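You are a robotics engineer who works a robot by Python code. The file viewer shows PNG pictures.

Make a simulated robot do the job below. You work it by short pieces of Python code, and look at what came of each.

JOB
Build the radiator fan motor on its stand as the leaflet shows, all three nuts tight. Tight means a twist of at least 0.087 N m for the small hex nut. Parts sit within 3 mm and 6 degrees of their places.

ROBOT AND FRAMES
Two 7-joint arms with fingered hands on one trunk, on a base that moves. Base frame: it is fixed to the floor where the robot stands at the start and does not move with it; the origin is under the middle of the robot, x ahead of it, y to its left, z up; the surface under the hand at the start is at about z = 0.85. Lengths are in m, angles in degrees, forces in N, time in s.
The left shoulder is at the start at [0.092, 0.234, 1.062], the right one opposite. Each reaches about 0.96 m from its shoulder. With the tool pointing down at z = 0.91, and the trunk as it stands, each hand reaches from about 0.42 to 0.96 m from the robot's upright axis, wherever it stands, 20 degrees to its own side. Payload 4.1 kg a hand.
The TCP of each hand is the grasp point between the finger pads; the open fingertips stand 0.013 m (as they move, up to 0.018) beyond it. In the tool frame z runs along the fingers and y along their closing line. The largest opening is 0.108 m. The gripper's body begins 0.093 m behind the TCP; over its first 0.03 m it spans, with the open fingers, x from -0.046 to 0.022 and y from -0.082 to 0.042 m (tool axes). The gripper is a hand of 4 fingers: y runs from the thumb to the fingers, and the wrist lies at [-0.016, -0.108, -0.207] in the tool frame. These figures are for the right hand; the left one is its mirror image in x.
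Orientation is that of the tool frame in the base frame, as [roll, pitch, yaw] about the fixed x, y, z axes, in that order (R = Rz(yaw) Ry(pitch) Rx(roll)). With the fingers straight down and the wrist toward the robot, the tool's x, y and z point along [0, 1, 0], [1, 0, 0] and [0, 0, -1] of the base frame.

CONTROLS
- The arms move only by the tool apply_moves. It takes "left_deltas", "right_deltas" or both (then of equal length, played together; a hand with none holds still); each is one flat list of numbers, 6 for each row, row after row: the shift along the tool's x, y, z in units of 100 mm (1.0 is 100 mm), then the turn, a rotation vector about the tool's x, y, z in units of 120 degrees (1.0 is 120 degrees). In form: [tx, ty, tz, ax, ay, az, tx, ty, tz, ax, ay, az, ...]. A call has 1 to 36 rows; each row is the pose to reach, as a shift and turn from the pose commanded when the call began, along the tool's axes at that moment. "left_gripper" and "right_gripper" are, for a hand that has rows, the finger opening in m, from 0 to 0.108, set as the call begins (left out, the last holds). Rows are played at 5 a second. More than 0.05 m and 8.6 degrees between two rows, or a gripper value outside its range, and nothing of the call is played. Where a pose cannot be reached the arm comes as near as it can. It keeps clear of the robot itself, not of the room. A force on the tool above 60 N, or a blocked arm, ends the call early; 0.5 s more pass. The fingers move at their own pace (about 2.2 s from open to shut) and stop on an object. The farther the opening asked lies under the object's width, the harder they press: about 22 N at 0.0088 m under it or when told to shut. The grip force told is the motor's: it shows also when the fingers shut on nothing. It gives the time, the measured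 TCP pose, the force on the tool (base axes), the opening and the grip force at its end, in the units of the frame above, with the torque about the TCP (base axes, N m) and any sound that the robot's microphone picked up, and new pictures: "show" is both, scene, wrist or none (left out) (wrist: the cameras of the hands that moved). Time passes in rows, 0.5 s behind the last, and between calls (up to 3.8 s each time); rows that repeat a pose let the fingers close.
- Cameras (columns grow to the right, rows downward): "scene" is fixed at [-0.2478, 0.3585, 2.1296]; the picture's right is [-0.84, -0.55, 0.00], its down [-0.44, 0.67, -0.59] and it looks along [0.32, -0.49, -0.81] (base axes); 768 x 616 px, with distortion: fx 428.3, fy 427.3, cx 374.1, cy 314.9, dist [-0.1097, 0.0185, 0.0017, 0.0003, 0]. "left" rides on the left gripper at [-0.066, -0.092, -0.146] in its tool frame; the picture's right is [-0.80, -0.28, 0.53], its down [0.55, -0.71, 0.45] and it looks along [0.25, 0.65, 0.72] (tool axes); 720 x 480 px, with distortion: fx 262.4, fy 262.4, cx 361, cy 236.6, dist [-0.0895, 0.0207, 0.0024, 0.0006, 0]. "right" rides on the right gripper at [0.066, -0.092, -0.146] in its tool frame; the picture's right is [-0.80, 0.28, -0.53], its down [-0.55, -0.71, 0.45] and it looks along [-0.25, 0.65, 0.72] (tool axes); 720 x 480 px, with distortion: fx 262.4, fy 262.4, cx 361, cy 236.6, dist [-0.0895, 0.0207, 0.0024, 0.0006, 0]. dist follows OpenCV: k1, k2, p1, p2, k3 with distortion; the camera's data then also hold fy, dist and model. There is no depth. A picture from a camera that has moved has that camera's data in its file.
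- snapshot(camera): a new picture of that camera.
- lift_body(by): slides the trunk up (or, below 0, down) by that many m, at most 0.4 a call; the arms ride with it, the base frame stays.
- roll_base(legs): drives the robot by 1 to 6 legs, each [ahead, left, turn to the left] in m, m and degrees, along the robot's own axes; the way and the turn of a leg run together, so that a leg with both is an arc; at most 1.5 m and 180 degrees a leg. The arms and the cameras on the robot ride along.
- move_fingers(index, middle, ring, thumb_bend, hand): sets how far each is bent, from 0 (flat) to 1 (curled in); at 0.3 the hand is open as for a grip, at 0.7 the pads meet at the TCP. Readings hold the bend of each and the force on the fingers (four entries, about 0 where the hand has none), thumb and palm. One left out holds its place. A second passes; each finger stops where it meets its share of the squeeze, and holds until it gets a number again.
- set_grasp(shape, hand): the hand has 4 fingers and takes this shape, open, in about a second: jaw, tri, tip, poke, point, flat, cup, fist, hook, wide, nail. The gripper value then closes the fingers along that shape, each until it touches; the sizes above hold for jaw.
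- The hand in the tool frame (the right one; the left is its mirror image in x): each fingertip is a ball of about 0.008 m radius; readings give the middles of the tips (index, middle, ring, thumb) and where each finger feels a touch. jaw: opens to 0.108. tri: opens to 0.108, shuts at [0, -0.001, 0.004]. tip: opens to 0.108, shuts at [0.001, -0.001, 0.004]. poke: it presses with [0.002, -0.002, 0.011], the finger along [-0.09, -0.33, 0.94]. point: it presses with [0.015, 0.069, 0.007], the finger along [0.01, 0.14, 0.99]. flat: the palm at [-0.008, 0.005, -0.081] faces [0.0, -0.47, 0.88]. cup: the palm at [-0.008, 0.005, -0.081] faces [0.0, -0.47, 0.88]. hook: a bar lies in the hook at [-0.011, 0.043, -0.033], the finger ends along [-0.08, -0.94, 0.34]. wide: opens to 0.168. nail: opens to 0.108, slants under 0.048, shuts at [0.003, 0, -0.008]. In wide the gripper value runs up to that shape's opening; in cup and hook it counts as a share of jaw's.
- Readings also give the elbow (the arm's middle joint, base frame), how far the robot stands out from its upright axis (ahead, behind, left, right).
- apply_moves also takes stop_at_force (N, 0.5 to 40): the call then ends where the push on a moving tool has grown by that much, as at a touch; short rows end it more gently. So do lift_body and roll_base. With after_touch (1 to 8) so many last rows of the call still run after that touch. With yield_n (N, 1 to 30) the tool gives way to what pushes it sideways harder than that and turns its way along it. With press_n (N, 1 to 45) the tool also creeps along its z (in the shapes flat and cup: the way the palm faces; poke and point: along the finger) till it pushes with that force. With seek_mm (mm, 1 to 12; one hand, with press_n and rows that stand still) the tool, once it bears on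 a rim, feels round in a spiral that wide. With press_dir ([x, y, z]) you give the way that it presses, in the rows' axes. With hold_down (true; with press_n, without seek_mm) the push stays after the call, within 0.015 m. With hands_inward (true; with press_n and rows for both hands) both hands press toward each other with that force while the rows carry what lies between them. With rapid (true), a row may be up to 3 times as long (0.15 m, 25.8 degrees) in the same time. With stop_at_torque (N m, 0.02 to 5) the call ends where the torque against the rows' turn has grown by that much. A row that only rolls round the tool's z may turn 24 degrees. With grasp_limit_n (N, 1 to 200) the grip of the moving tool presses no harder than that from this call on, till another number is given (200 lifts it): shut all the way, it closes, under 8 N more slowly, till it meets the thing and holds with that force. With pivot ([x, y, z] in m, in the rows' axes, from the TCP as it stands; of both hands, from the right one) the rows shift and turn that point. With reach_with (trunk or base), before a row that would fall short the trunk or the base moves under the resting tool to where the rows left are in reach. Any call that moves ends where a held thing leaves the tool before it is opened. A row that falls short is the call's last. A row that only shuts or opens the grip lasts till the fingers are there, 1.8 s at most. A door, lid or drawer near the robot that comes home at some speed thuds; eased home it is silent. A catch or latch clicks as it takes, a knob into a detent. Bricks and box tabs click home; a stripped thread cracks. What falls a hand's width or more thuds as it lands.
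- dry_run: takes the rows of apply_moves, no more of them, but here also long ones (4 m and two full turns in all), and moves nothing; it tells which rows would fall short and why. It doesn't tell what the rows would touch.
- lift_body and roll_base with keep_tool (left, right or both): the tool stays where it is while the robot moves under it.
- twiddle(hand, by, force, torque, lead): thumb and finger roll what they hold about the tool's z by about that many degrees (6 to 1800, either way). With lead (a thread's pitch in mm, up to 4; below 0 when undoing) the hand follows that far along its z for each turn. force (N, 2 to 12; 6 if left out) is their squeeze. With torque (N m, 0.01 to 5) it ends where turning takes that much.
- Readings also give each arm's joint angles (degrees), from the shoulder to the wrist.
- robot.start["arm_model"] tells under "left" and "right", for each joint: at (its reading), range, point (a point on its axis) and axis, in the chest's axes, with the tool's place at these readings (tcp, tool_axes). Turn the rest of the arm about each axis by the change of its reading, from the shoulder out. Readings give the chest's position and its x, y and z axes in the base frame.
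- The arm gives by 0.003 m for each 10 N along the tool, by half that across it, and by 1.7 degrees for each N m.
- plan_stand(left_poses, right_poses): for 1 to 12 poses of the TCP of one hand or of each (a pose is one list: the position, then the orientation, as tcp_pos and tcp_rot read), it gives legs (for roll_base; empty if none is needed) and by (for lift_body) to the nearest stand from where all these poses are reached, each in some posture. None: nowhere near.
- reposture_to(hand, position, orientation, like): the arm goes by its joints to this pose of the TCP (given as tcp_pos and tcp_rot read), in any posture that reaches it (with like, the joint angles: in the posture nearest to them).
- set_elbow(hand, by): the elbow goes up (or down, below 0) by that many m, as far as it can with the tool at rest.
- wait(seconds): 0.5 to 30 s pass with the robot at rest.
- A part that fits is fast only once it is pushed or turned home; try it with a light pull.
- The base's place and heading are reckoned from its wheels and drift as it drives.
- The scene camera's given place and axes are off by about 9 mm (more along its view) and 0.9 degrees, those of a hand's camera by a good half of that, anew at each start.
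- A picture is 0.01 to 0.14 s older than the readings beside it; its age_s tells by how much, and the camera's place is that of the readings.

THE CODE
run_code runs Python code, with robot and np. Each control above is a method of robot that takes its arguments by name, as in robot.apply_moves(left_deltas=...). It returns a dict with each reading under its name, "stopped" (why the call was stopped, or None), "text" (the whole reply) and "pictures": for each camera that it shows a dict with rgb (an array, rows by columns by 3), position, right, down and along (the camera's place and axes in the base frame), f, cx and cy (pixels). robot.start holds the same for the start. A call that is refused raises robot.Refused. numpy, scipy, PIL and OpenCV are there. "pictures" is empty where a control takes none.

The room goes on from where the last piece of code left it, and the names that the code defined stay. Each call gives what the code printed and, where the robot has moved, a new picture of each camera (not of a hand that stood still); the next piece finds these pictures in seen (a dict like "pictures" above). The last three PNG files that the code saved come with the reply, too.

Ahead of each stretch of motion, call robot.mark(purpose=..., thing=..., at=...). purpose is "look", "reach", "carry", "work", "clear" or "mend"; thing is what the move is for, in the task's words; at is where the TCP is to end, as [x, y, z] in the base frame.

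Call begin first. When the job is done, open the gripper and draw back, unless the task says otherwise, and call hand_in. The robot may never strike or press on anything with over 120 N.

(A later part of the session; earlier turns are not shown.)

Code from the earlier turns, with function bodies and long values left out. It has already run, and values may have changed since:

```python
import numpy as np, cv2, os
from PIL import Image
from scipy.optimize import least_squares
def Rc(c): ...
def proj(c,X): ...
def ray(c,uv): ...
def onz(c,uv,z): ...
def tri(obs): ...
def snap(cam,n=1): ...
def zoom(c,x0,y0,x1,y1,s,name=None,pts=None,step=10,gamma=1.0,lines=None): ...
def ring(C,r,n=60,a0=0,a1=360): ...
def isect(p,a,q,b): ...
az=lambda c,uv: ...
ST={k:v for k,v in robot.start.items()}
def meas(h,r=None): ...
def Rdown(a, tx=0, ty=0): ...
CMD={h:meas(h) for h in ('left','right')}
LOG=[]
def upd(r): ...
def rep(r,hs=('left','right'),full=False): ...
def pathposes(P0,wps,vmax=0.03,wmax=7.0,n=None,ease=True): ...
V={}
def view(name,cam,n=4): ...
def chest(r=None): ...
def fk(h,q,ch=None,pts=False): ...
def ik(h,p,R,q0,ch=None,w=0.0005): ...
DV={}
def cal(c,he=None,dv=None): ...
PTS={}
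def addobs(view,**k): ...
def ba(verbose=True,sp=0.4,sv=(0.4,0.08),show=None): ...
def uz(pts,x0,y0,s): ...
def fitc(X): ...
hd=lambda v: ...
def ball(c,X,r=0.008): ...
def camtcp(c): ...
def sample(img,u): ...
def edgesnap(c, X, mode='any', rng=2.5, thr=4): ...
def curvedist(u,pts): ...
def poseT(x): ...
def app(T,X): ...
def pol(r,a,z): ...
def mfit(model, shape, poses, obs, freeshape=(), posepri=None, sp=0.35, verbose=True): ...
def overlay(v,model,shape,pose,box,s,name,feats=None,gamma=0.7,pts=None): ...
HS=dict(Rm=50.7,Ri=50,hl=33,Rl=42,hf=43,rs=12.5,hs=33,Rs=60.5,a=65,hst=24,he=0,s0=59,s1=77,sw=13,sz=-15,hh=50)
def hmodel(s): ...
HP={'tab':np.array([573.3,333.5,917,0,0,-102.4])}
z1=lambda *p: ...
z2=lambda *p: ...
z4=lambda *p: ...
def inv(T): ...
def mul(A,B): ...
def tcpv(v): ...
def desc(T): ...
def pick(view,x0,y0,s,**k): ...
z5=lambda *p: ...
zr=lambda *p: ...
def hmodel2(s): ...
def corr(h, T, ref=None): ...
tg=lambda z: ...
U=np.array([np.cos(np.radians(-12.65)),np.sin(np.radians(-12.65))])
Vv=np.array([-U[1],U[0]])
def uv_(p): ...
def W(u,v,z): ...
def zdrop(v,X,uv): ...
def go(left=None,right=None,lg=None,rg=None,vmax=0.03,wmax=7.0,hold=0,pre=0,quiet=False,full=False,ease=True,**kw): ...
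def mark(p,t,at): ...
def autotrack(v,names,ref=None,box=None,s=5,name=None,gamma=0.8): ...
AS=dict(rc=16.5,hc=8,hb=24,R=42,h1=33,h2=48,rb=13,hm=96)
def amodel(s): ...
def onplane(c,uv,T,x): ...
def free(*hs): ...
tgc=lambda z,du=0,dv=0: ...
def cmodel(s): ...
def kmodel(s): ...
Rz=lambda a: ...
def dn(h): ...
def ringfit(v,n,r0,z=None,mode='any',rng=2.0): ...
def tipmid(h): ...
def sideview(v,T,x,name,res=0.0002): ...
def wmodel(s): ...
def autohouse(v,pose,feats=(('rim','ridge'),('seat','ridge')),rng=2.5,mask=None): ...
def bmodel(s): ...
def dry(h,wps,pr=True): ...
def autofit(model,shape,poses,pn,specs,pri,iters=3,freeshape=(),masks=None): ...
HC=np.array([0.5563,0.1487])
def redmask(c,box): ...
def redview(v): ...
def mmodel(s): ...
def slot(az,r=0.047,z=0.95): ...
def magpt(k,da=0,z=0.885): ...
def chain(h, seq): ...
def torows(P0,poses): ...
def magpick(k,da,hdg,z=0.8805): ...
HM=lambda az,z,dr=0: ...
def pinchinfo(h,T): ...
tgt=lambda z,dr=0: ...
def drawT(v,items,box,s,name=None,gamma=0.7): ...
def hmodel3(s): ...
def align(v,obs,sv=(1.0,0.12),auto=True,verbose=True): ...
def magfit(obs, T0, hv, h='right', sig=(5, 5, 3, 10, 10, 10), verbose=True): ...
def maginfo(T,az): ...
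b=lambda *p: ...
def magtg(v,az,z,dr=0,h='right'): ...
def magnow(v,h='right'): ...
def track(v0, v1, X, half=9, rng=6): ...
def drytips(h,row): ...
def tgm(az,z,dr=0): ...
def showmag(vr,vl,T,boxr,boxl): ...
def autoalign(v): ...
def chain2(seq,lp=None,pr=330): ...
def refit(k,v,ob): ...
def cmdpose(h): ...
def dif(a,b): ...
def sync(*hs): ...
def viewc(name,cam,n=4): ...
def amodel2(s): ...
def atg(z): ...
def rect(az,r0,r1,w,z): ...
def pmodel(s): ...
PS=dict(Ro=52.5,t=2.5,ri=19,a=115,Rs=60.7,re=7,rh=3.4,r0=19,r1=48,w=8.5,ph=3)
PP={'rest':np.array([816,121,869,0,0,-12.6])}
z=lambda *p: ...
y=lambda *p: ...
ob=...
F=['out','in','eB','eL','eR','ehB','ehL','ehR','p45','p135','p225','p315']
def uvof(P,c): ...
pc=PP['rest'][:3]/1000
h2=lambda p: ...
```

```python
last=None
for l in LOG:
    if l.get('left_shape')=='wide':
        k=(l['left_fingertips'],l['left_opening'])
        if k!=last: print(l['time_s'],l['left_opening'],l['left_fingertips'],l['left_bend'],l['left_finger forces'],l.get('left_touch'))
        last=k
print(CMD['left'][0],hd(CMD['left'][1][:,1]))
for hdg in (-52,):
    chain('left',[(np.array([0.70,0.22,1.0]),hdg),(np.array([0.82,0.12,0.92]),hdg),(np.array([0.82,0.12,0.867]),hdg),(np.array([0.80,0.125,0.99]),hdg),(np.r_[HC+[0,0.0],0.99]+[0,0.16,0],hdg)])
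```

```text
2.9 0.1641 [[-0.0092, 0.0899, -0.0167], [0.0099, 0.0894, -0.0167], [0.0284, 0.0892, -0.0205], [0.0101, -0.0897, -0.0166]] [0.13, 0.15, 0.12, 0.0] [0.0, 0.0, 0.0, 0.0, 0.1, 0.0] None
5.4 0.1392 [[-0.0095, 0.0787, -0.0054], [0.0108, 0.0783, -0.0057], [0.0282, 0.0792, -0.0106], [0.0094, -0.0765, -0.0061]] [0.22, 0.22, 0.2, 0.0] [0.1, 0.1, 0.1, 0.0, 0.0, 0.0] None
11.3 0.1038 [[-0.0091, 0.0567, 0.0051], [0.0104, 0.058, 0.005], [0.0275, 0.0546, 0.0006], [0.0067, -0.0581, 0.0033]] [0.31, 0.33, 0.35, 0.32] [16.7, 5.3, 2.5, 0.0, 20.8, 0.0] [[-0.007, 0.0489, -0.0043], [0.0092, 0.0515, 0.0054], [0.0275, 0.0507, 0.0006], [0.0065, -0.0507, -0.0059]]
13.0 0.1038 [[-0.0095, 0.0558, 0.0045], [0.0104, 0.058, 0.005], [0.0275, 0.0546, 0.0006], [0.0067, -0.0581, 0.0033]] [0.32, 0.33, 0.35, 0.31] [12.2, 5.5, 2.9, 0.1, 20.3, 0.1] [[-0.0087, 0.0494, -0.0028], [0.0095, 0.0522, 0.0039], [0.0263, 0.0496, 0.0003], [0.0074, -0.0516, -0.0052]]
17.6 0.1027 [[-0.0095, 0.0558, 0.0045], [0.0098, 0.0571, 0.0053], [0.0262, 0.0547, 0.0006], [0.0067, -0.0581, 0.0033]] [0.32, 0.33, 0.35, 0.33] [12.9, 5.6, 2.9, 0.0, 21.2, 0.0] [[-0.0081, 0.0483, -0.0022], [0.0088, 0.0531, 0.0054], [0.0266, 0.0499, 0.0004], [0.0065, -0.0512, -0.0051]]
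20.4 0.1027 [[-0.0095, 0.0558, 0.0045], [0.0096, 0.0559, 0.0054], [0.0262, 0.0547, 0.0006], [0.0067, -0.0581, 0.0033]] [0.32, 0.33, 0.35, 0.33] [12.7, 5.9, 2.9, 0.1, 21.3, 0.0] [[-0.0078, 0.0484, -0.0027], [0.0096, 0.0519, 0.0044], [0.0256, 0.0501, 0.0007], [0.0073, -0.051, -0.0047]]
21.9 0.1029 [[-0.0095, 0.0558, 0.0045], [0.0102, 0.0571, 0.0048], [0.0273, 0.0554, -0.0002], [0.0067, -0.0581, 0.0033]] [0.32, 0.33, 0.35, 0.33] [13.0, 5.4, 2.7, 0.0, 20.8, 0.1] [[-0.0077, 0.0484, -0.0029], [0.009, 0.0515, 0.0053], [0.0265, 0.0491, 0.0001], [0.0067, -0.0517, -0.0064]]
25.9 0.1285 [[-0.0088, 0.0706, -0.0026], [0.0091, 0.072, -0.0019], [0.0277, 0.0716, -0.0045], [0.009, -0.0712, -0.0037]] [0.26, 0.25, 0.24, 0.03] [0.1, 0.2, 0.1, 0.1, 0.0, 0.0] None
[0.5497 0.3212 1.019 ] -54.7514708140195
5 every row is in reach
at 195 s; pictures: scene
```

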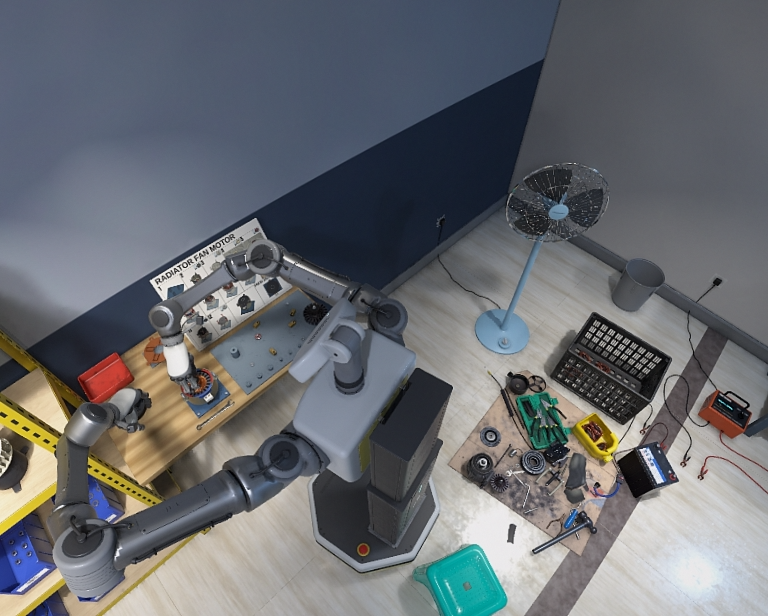

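```python
p,R=CMD['right'];ob_=np.array([0.505,-0.025,0.985])
wps=[(p+np.array([0,0,0.045]),Rdown(133)),(np.array([0.535,0.07,1.0]),Rdown(112)),(ob_,Rdown(85))]
dry('right',wps)
mark('clear','copper armature',ob_)
r=go(right=wps,rg=0.055,pre=4,vmax=0.03,full=True)
viewc('R54','right');view('L54','left');DV['L54']=DV['L51'];V['L54']['tcp']=V['L14']['tcp'];autoalign('L54') if False else None
T2=poseT([HC[0]*1000,HC[1]*1000,963.3,0,0,0])
drawT('L54',[(amodel2,AS,T2,['top','com','lam']),(hmodel3,HS,poseT(HP['st']),['rim'])],(365,105,485,225),9,'b.png',gamma=0.7);
drawT('R54',[(amodel2,AS,T2,['top','com','lam']),(hmodel3,HS,poseT(HP['st']),['rim','studA','studB','studC'])],(290,110,430,240),7,'a.png',gamma=0.7);
```

```text
every row is in reach
t 200.1 stopped: None
  > right joints allow a turn about the tool's z of: [30.0, -340.0]
right [0.5044, -0.0247, 0.9832] [179.9, -0.3, 175.0] F [0.1, 0.0, 0.0] T [-0.02, 0.01, -0.01] open 0.0551 grip 0.2
   tips [[0.01, 0.0354, 0.0042], [-0.0097, 0.035, 0.0046], [-0.0269, -0.0079, -0.0599], [-0.0034, -0.0365, 0.002]] ff [0.1, 0.1, 0.0, 0.0, 0.1, 0.0] bend [0.5, 0.5, 0.95, 0.48] 
   q [114.3, 55.9, -122.1, 112.0, -30.2, 22.9, 124.3] elbow [0.3861, -0.4055, 1.3492]
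   meas-cmd mm [-0.6  0.3 -1.8] deg [ 0.13  0.29 -0.  ] meanF None touch None
at 200 s; pictures: scene, right, b.png, a.png
```

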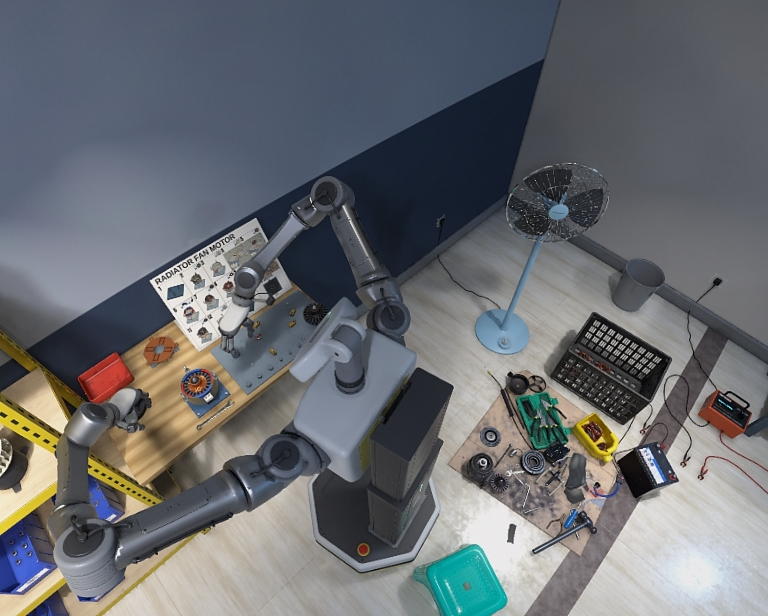

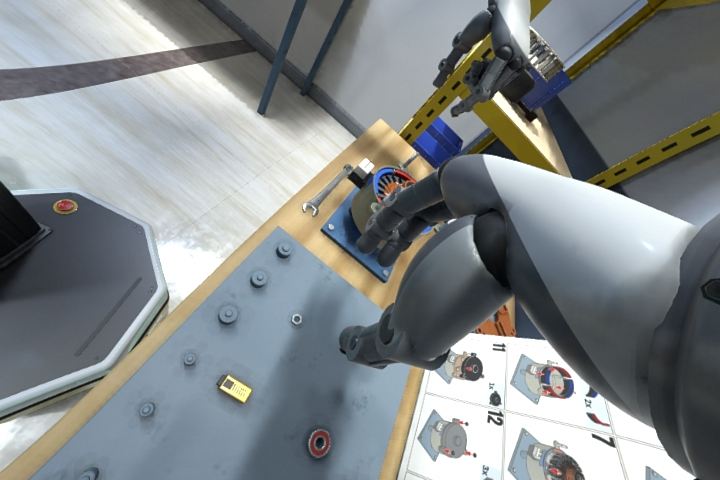

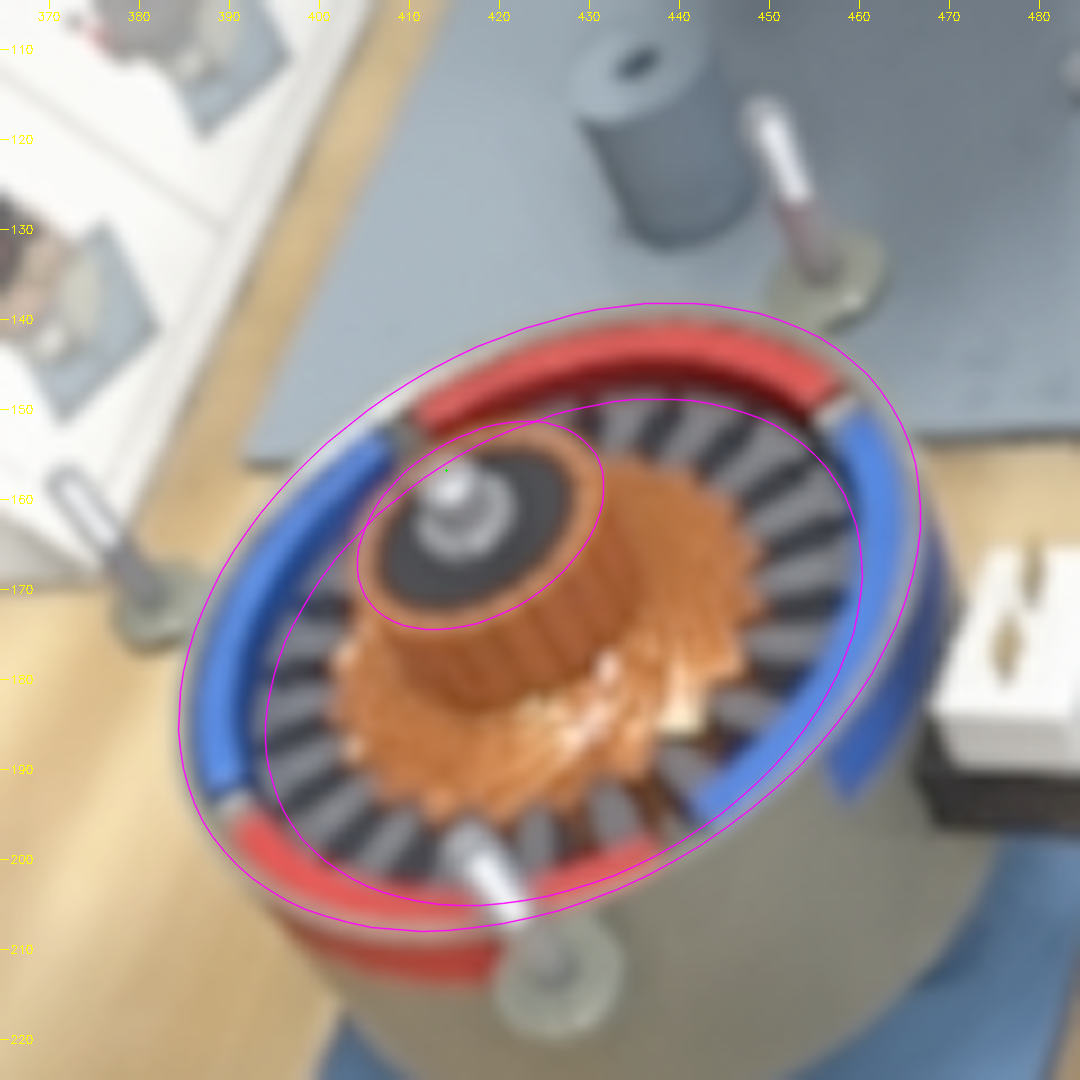

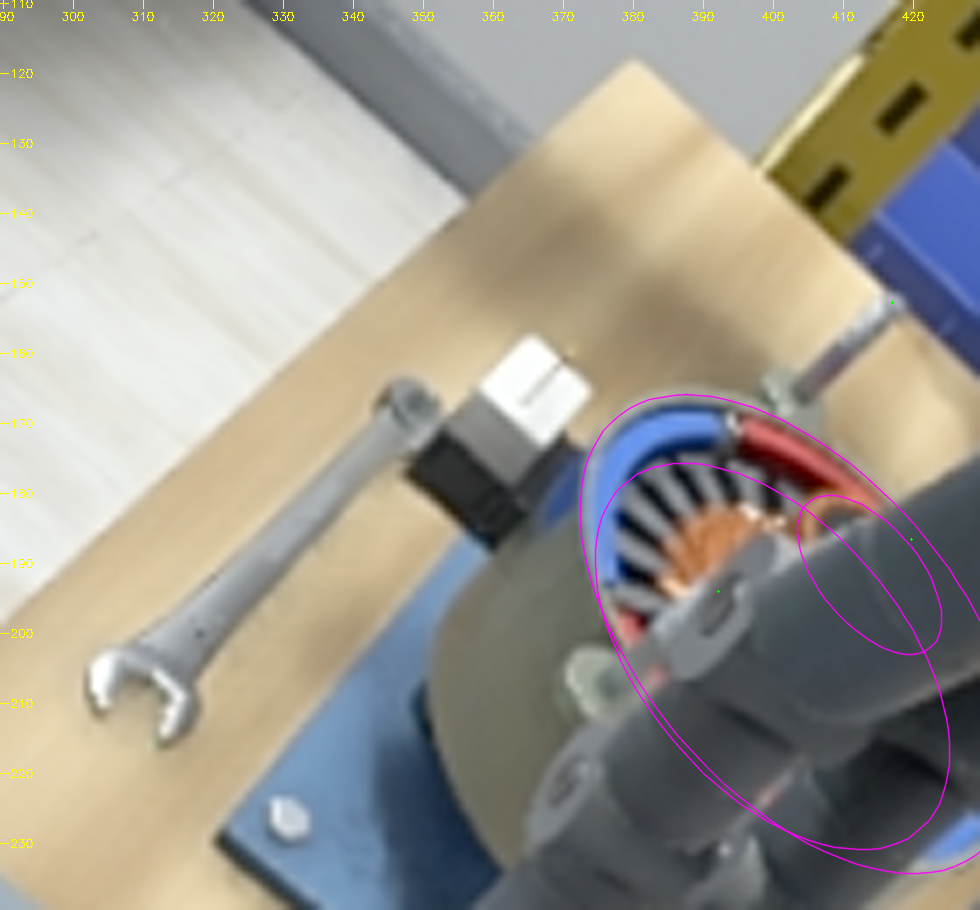

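```python
print(ST['left_elbow'],ST['left_joint angles'])
HD=-52.6;R=Rdown(HD);PCT=np.array([0.009,0,0.003])
pl=np.array([0.8208,0.120,0.8647]);hv=pl-R@PCT+[0,0,0.035]
wpsL=[(np.array([0.66,0.245,1.0]),Rdown(-54)),(np.array([0.775,0.15,0.955]),R),(hv,R)]
dry('left',wpsL+[(hv-[0,0,0.035],R)])
```

```text
[0.2092, 0.5678, 1.3084] [111.3, 92.7, -123.5, 105.4, -42.7, 39.7, 130.5]
every row is in reach
at 200 s; pictures: scene
```

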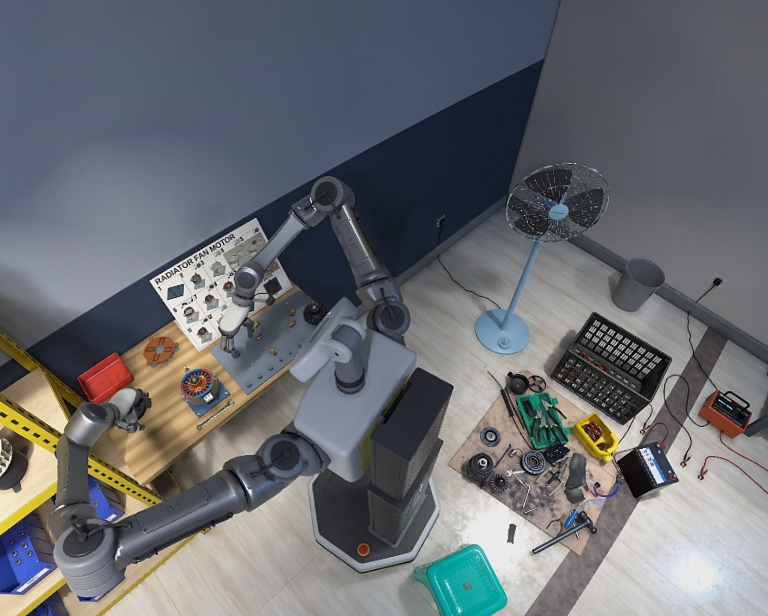

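```python
def armcheck(h,wps):
    q=np.array(ST[h+'_joint angles'],float)
    for p_,R_ in pathposes(CMD[h],wps,0.045,8)[::2]:
        q,e=ik(h,p_,R_,q);P,RR,J,A=fk(h,q,pts=True)
        seg=np.vstack([np.linspace(J[3],J[5],10),np.linspace(J[5],P,6)])
        d=np.linalg.norm(seg[:,:2]-[0.585,0.52],axis=1).min()
        print(np.round(p_,2),'elbow',np.round(J[3],2),'wrist',np.round(J[5],2),'post %.2f'%d,'q',np.round(q),'err %.1f'%e)
armcheck('left',wpsL+[(hv-[0,0,0.035],R)])
```

```text
[0.57 0.31 1.02] elbow [0.24 0.56 1.31] wrist [0.52 0.4  1.22] post 0.13 q [ 110.   88. -123.  102.  -41.   38.  130.] err 0.0
[0.63 0.27 1.01] elbow [0.3  0.52 1.31] wrist [0.58 0.37 1.21] post 0.14 q [ 106.   77. -121.   94.  -36.   36.  131.] err 0.0
[0.69 0.22 0.99] elbow [0.36 0.47 1.29] wrist [0.64 0.32 1.2 ] post 0.15 q [ 103.   65. -118.   82.  -32.   35.  131.] err 0.0
[0.76 0.16 0.97] elbow [0.42 0.41 1.26] wrist [0.71 0.26 1.17] post 0.17 q [  99.   52. -117.   67.  -27.   37.  130.] err 0.0
[0.81 0.12 0.92] elbow [0.46 0.35 1.21] wrist [0.76 0.22 1.13] post 0.21 q [  93.   39. -116.   50.  -23.   40.  126.] err 0.0
[0.81 0.11 0.87] elbow [0.46 0.33 1.17] wrist [0.76 0.21 1.07] post 0.22 q [  88.   36. -115.   45.  -22.   38.  123.] err 0.0
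at 200 s; pictures: none, as the robot has not moved
```

```python
mark('reach','brush plate',hv)
r=upd(robot.set_grasp(shape='wide',hand='left'))
r=go(left=wpsL,lg=0.132,vmax=0.03,full=True)
viewc('L55','left');view('R55','right');V['R55']['tcp']=V['R54']['tcp']
drawT('L55',[(pmodel,PS,poseT(PP['rest']),F)],(300,230,480,420),5,'a.png',gamma=0.8);
```

```text
t 204.9 stopped: None
  > left joints allow a turn about the tool's z of: [20.0, -30.0]
left [0.815, 0.1136, 0.9037] [-179.9, 0.0, 37.4] F [0.7, 0.5, 0.5] T [0.0, -0.02, -0.05] open 0.1328 grip 0.1
   tips [[-0.0084, 0.0728, -0.0038], [0.01, 0.0727, -0.0021], [0.0274, 0.0735, -0.0067], [0.0088, -0.072, -0.0035]] ff [0.0, 0.0, 0.0, 0.0, 0.1, 0.0] bend [0.25, 0.24, 0.23, 0.0] 
   q [91.4, 38.6, -114.5, 48.9, -23.7, 39.0, 125.9] elbow [0.4583, 0.3402, 1.195]
   meas-cmd mm [ 1.3 -0.9  1. ] deg [ 0.08  0.06 -0.  ] meanF None touch None
at 205 s; pictures: scene, left, a.png
```

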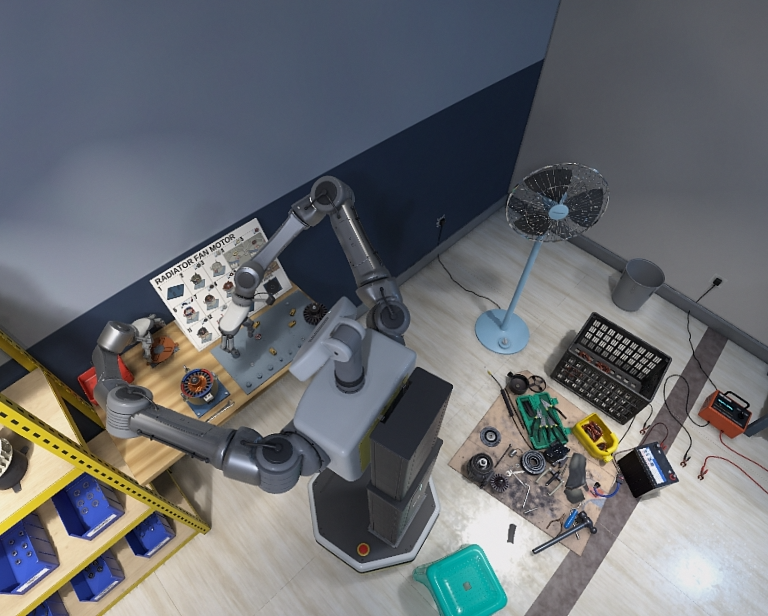

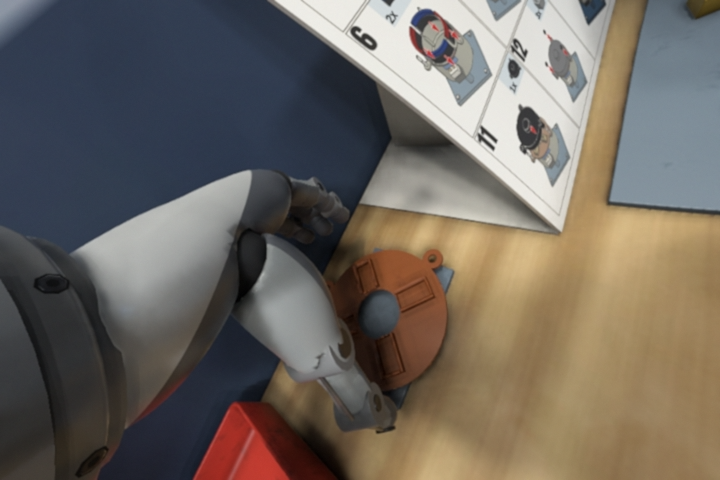

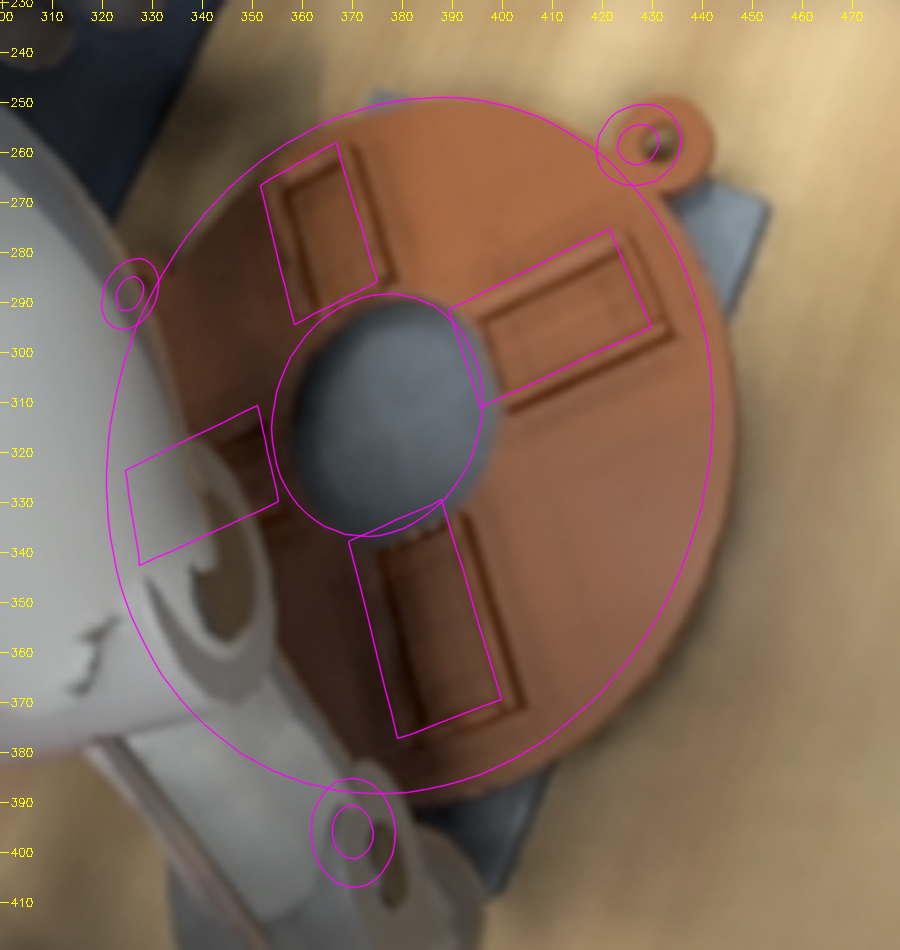

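```python
zoom(V['L55'],310,235,470,415,6,'a.png',gamma=0.6)
print({k:np.round(v,4) for k,v in PTS.items()})
c=cal('L55')
P=np.array([v for v in PTS.values()]);d=(P-c['position'])@c['along'];u=proj(c,P)
ok=(d>0.05)&(u[:,0]>0)&(u[:,0]<720)&(u[:,1]>0)&(u[:,1]<480);print([(k,np.round(x,1)) for k,x,o in zip(PTS,u,ok) if o])
zoom(V['L55'],520,150,660,260,7,'b.png',gamma=0.8,pts=u[ok]);
```

```text
{'scrBL': array([0.6157, 0.1899, 0.8627]), 'scrBR': array([0.5924, 0.0866, 0.8616]), 'scrFR': array([0.497 , 0.1079, 0.8621]), 'scrFL': array([0.5203, 0.2113, 0.8618]), 'postBL': array([0.578 , 0.1778, 0.8899]), 'postBR': array([0.5642, 0.1144, 0.8858]), 'postF': array([0.5214, 0.1566, 0.887 ]), 'studA': array([0.6242, 0.299 , 0.943 ]), 'studB': array([0.5152, 0.3237, 0.9415]), 'covear': array([0.6963, 0.2784, 0.8671]), 'studC': array([0.5898, 0.4062, 0.9292]), 'cov2': array([0.711 , 0.3879, 0.8672]), 'cov0': array([0.7896, 0.3208, 0.8666]), 'bpR': array([0.7783, 0.0733, 0.8694]), 'bpL': array([0.8034, 0.1807, 0.8681]), 'bpB': array([0.8762, 0.1075, 0.8675]), 'plBL': array([0.6255, 0.1961, 0.8585]), 'plFL': array([0.5138, 0.2214, 0.8558]), 'ringsp': array([0.4896, 0.2426, 0.8578]), 'covboss': array([0.7295, 0.3292, 0.877 ]), 'leafBL': array([0.6951, 0.0451, 0.8552]), 'wash': array([ 0.5133, -0.0836,  0.8602]), 'brgA': array([ 0.5572, -0.1159,  0.8629]), 'nutA': array([ 0.5658, -0.289 ,  0.8607]), 'seat': array([0.5726, 0.3296, 0.8852]), 'hole': array([0.5753, 0.3366, 0.8654]), 'sk1': array([0.5775, 0.2787, 0.8838]), 'sk2': array([0.57  , 0.2572, 0.9094]), 'sk3': array([0.5461, 0.2637, 0.9037]), 'sk4': array([0.5497, 0.2802, 0.903 ]), 'matBR': array([ 0.5779, -0.3674,  0.8573]), 'plFR': array([0.4866, 0.1017, 0.8568]), 'plBR': array([0.5984, 0.0768, 0.8576]), 'matFL': array([0.4376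, 0.0731, 0.8556]), 'shaft': array([ 0.5726, -0.0183,  0.9531]), 'peg1': array([0.4562, 0.0438, 0.8683]), 'brgB': array([ 0.4461, -0.0001,  0.873 ]), 'peg3': array([ 0.4365, -0.0438,  0.8679]), 'peg4': array([ 0.4266, -0.0879,  0.8677]), 'nutB': array([ 0.4983, -0.0207,  0.8614]), 'con1': array([0.4839, 0.0387, 0.8782]), 'con2': array([0.4995, 0.0377, 0.8783]), 'con3': array([0.4979, 0.0137, 0.8788]), 'con4': array([0.4821, 0.0151, 0.8783]), 'br1w': array([ 0.4626, -0.0953,  0.8687]), 'br2w': array([ 0.5973, -0.1592,  0.8677]), 'peg5': array([ 0.4179, -0.1263,  0.8677]), 'nutC': array([ 0.4188, -0.1979,  0.8595]), 'br3w': array([ 0.5171, -0.2592,  0.8684]), 'soFL': array([0.4866, 0.1772, 0.9215]), 'soFR': array([0.4812, 0.1524, 0.9214]), 'soFRb': array([0.4811, 0.1525, 0.9086]), 'soBR': array([0.5024, 0.1476, 0.9221]), 'soBL': array([0.5088, 0.1723, 0.921 ]), 'siFL': array([0.4891, 0.1744, 0.9198]), 'siBL': array([0.5006, 0.172 , 0.921 ]), 'siBR': array([0.4956, 0.1513, 0.9225])}
[('bpR', array([432.3, 258.9])), ('bpL', array([373.1, 400.2])), ('bpB', array([327.5, 289. ])), ('leafBL', array([559. , 233.2]))]
at 205 s; pictures: a.png, b.png
```

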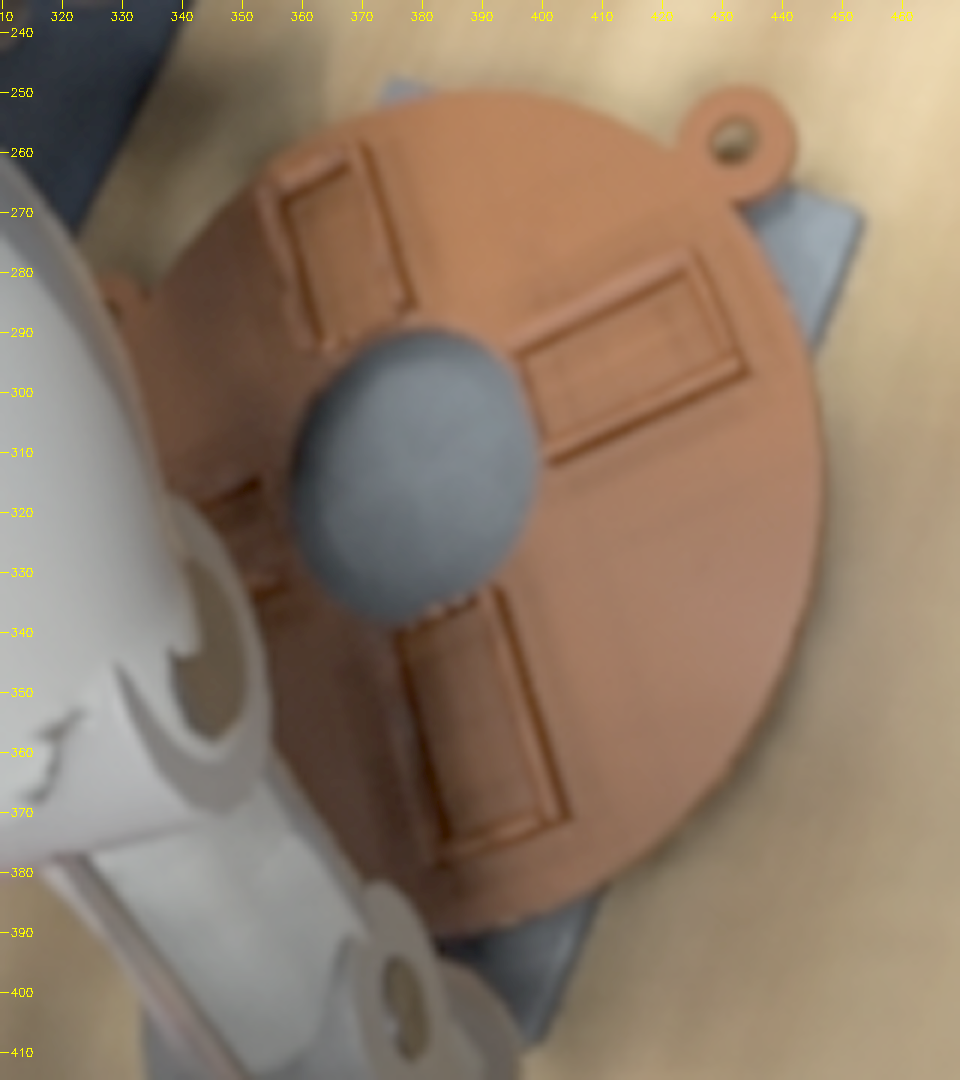

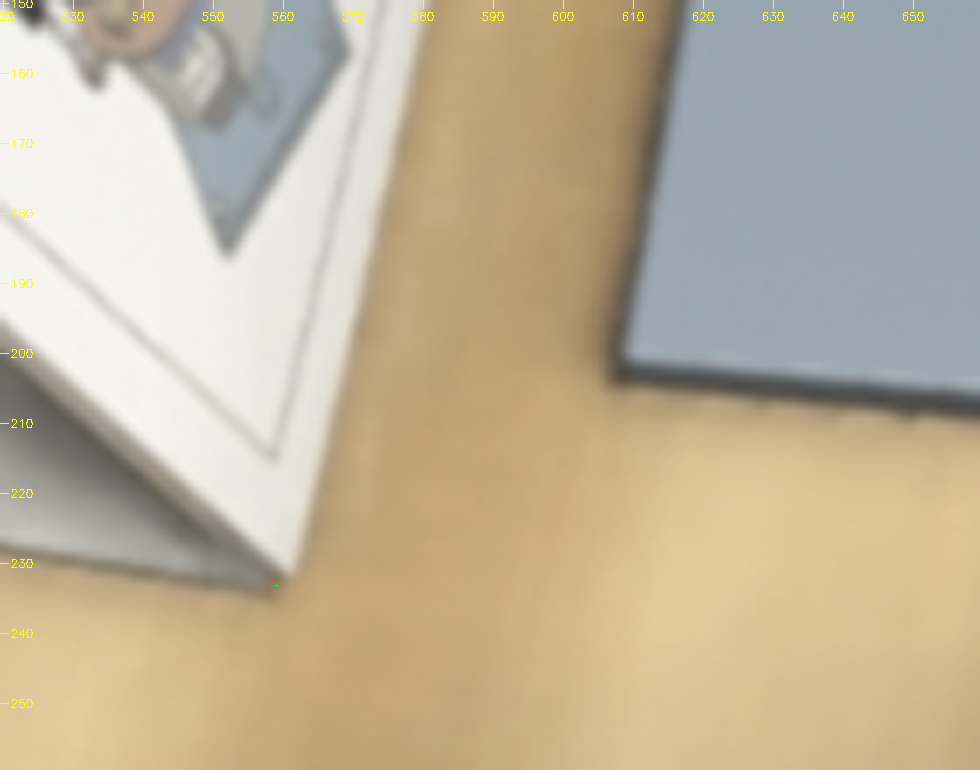

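```python
w=lambda *p:uz(p,310,235,6)
ob2=[('L55','rest','hR',w((733,139))[0]),('L55','rest','eR',w((680,135),(700,100),(740,86),(780,103),(796,140),(785,180))),
('L55','rest','out',w((170,268),(220,205),(290,148),(350,118),(480,90),(560,97),(630,122),(770,255),(800,325))),
('L55','rest','outb',w((826,480),(815,590),(775,700),(710,795),(630,872),(540,918),(470,934))),
('L55','rest','in',w((291,490),(305,410),(355,348),(425,326),(490,345),(530,400),(537,470),(515,550),(460,605),(390,624),(325,590)))]
def fitplate(obs,dvviews,free=('Ro','t','ri','re'),key='rest',sig=(1.0,0.15),pri=(9,9,5,0.3,0.3,5),model=pmodel,S=PS,POS=PP):
    x0=np.r_[[S[k] for k in free],POS[key],np.concatenate([DV.get(v,np.zeros(6)) for v in dvviews]) if dvviews else []];n=len(free)
    def res(x,det=False):
        sh=dict(S);sh.update(zip(free,x[:n]));M=model(sh);T=poseT(x[n:n+6]);out=[]
        cams={v:cal(V[v],None,x[n+6+6*dvviews.index(v):n+12+6*dvviews.index(v)]) if v in dvviews else cal(v) for v in set(o[0] for o in obs)}
        for v,_,f,uv in obs:
            u=proj(cams[v],app(T,M[f]/1000));uv=np.array(uv,float)
            if u.ndim==1:e=u-uv.ravel();w_=1
            else: e=curvedist(u,uv.reshape(-1,2));w_=min(1,np.sqrt(8/len(e)))
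            if det: print('  ',v,f,np.round(e,1) if len(e)<3 else 'mean %.2f rms %.2f'%(e.mean(),np.sqrt((e**2).mean())))
            e=e/0.35;out.append(w_*np.sign(e)*np.sqrt(8*(np.sqrt(1+e*e/4)-1)+1e-18))
        out.append((x[:n]-x0[:n])/5);out.append((x[n:n+6]-x0[n:n+6])/np.array(pri))
        out.append((x[n+6:]-x0[n+6:])/np.tile([sig[0]]*3+[sig[1]]*3,len(dvviews)))
        return np.concatenate(out)
    s=least_squares(res,x0,x_scale='jac');sd=np.sqrt(np.diag(np.linalg.pinv(s.jac.T@s.jac)));res(s.x,True)
    S.update(zip(free,s.x[:n]));POS[key]=s.x[n:n+6];print({k:'%.2f+-%.2f'%(s.x[i],sd[i]) for i,k in enumerate(free)},np.round(POS[key],2),np.round(sd[n:n+6],2))
    return {v:s.x[n+6+6*i:n+12+6*i] for i,v in enumerate(dvviews)}
dv=fitplate(ob+ob2,['R33','R46','L55']);print({k:np.round(v-DV.get(k,0),2) for k,v in dv.items()})
```

```text
R33 hL [0.2 0.2]
   R33 hR [0.1 0.3]
   R33 hB [0.5 0.2]
   R46 hL [0.1 0.7]
   R46 hR [-0.2 -0. ]
   R46 hB [-0.3 -0.2]
   R33 out mean -0.14 rms 0.34
   R46 out mean -0.05 rms 0.30
   R33 outb mean -0.04 rms 0.63
   R46 outb mean 0.04 rms 0.41
   R33 in mean -0.11 rms 0.31
   R46 in mean -0.10 rms 0.25
   L55 hR [0.4 0.4]
   L55 eR mean 0.06 rms 0.48
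   L55 out mean 0.15 rms 0.26
   L55 outb mean -0.08 rms 0.35
   L55 in mean 0.03 rms 0.51
{'Ro': '54.70+-0.16', 't': '2.61+-0.30', 'ri': '19.18+-0.10', 're': '7.95+-0.16'} [816.11 120.7  869.09  -0.07  -0.22 -12.64] [0.81 0.66 0.8  0.17 0.18 0.18]
{'R33': array([-0.49, -0.61,  1.15, -0.16, -0.04, -0.1 ]), 'R46': array([ 0.01,  0.71, -0.77,  0.12,  0.09,  0.08]), 'L55': array([ 0.54, -0.11, -0.49,  0.03, -0.02,  0.03])}
at 205 s; pictures: none, as the robot has not moved
```

```python
DV['L55']=dv['L55']
R=Rdown(HD);PCT=np.array([0.0085,0,0.0023])
pl=np.array([0.8161,0.1207,0.8678])-DV['L55'][:3]/1000;pk=pl-R@PCT
mark('reach','brush plate',pk)
r=go(left=[(pk+[0,0,0.015],R),(pk,R)],lg=0.126,vmax=0.008,full=True)
viewc('L56','left');DV['L56']=DV['L55']
drawT('L56',[(pmodel,PS,poseT(PP['rest']),F)],(270,190,470,410),5,'a.png',gamma=0.6);
```

```text
t 206.3 stopped: None
  > left joints allow a turn about the tool's z of: [20.0, -30.0]
left [0.8089, 0.1161, 0.8703] [-179.9, 0.0, 37.4] F [-0.3, 0.3, -0.4] T [-0.05, -0.01, 0.0] open 0.1273 grip 0.2
   tips [[-0.0088, 0.0695, -0.0025], [0.0094, 0.0704, -0.0007], [0.0274, 0.0717, -0.0053], [0.008, -0.0703, -0.0034]] ff [0.0, 0.0, 0.0, 0.0, 0.1, 0.1] bend [0.27, 0.26, 0.25, 0.01] 
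   q [88.7, 38.2, -113.9, 49.6, -24.1, 36.4, 124.6] elbow [0.4577, 0.3439, 1.1789]
   meas-cmd mm [ 0.1  0.5 -0.3] deg [ 0.08  0.06 -0.  ] meanF None touch None
at 206 s; pictures: scene, left, a.png
```

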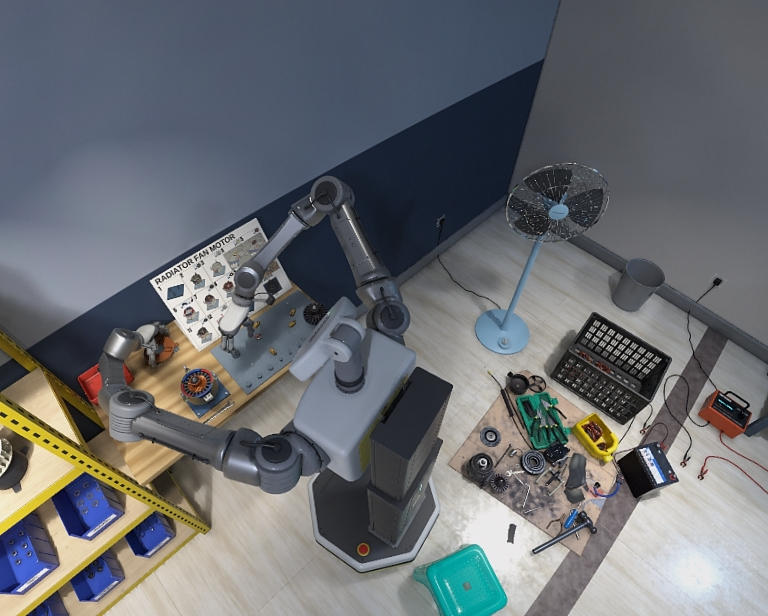

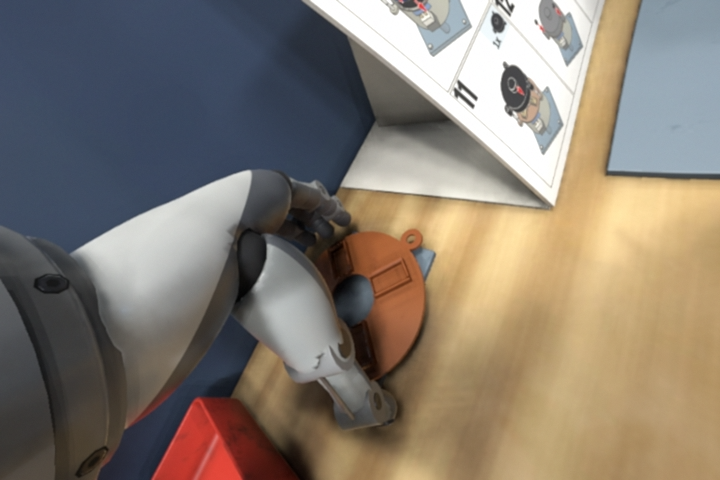

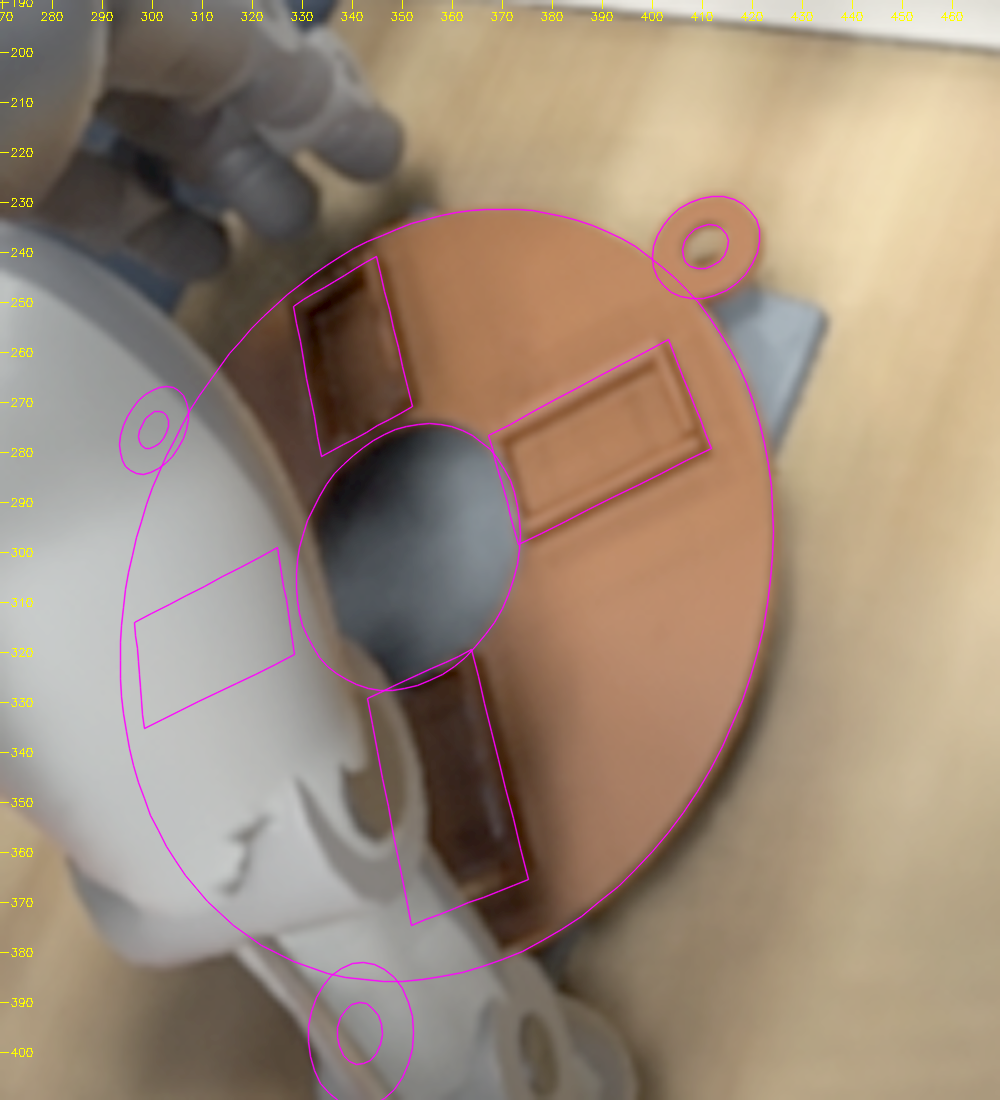

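```python
r=go(left=[CMD['left']],lg=0.092,grasp_limit_n=12,hold=5,full=True)
viewc('L57','left');DV['L57']=DV['L55']
drawT('L57',[(pmodel,PS,poseT(PP['rest']),F)],(270,190,470,410),5,'a.png',gamma=0.6);
```

```text
t 208.8 stopped: None
  > left joints allow a turn about the tool's z of: [20.0, -30.0]
left [0.8086, 0.1163, 0.8707] [-179.7, 0.0, 37.4] F [-1.0, 0.1, 1.1] T [0.08, 0.07, 0.0] open 0.1008 grip 12.1
   tips [[-0.0103, 0.0559, 0.0032], [0.01, 0.0608, 0.0035], [0.0279, 0.057, 0.0002], [0.0065, -0.0598, 0.0022]] ff [5.8, 5.1, 1.7, 0.1, 12.4, 0.0] bend [0.34, 0.31, 0.33, 0.32] 
   q [88.8, 38.1, -114.1, 49.5, -24.1, 36.5, 124.7] elbow [0.4569, 0.3426, 1.1804]
   meas-cmd mm [-0.2  0.7  0.1] deg [0.24 0.18 0.  ] meanF [-0.04, -0.2, 1.21] touch [[-0.0078, 0.0511, 0.0029], [0.0104, 0.0557, 0.0043], [0.0251, 0.053, 0.0023], [0.008, -0.0536, 0.0027]]
at 209 s; pictures: scene, left, a.png
```

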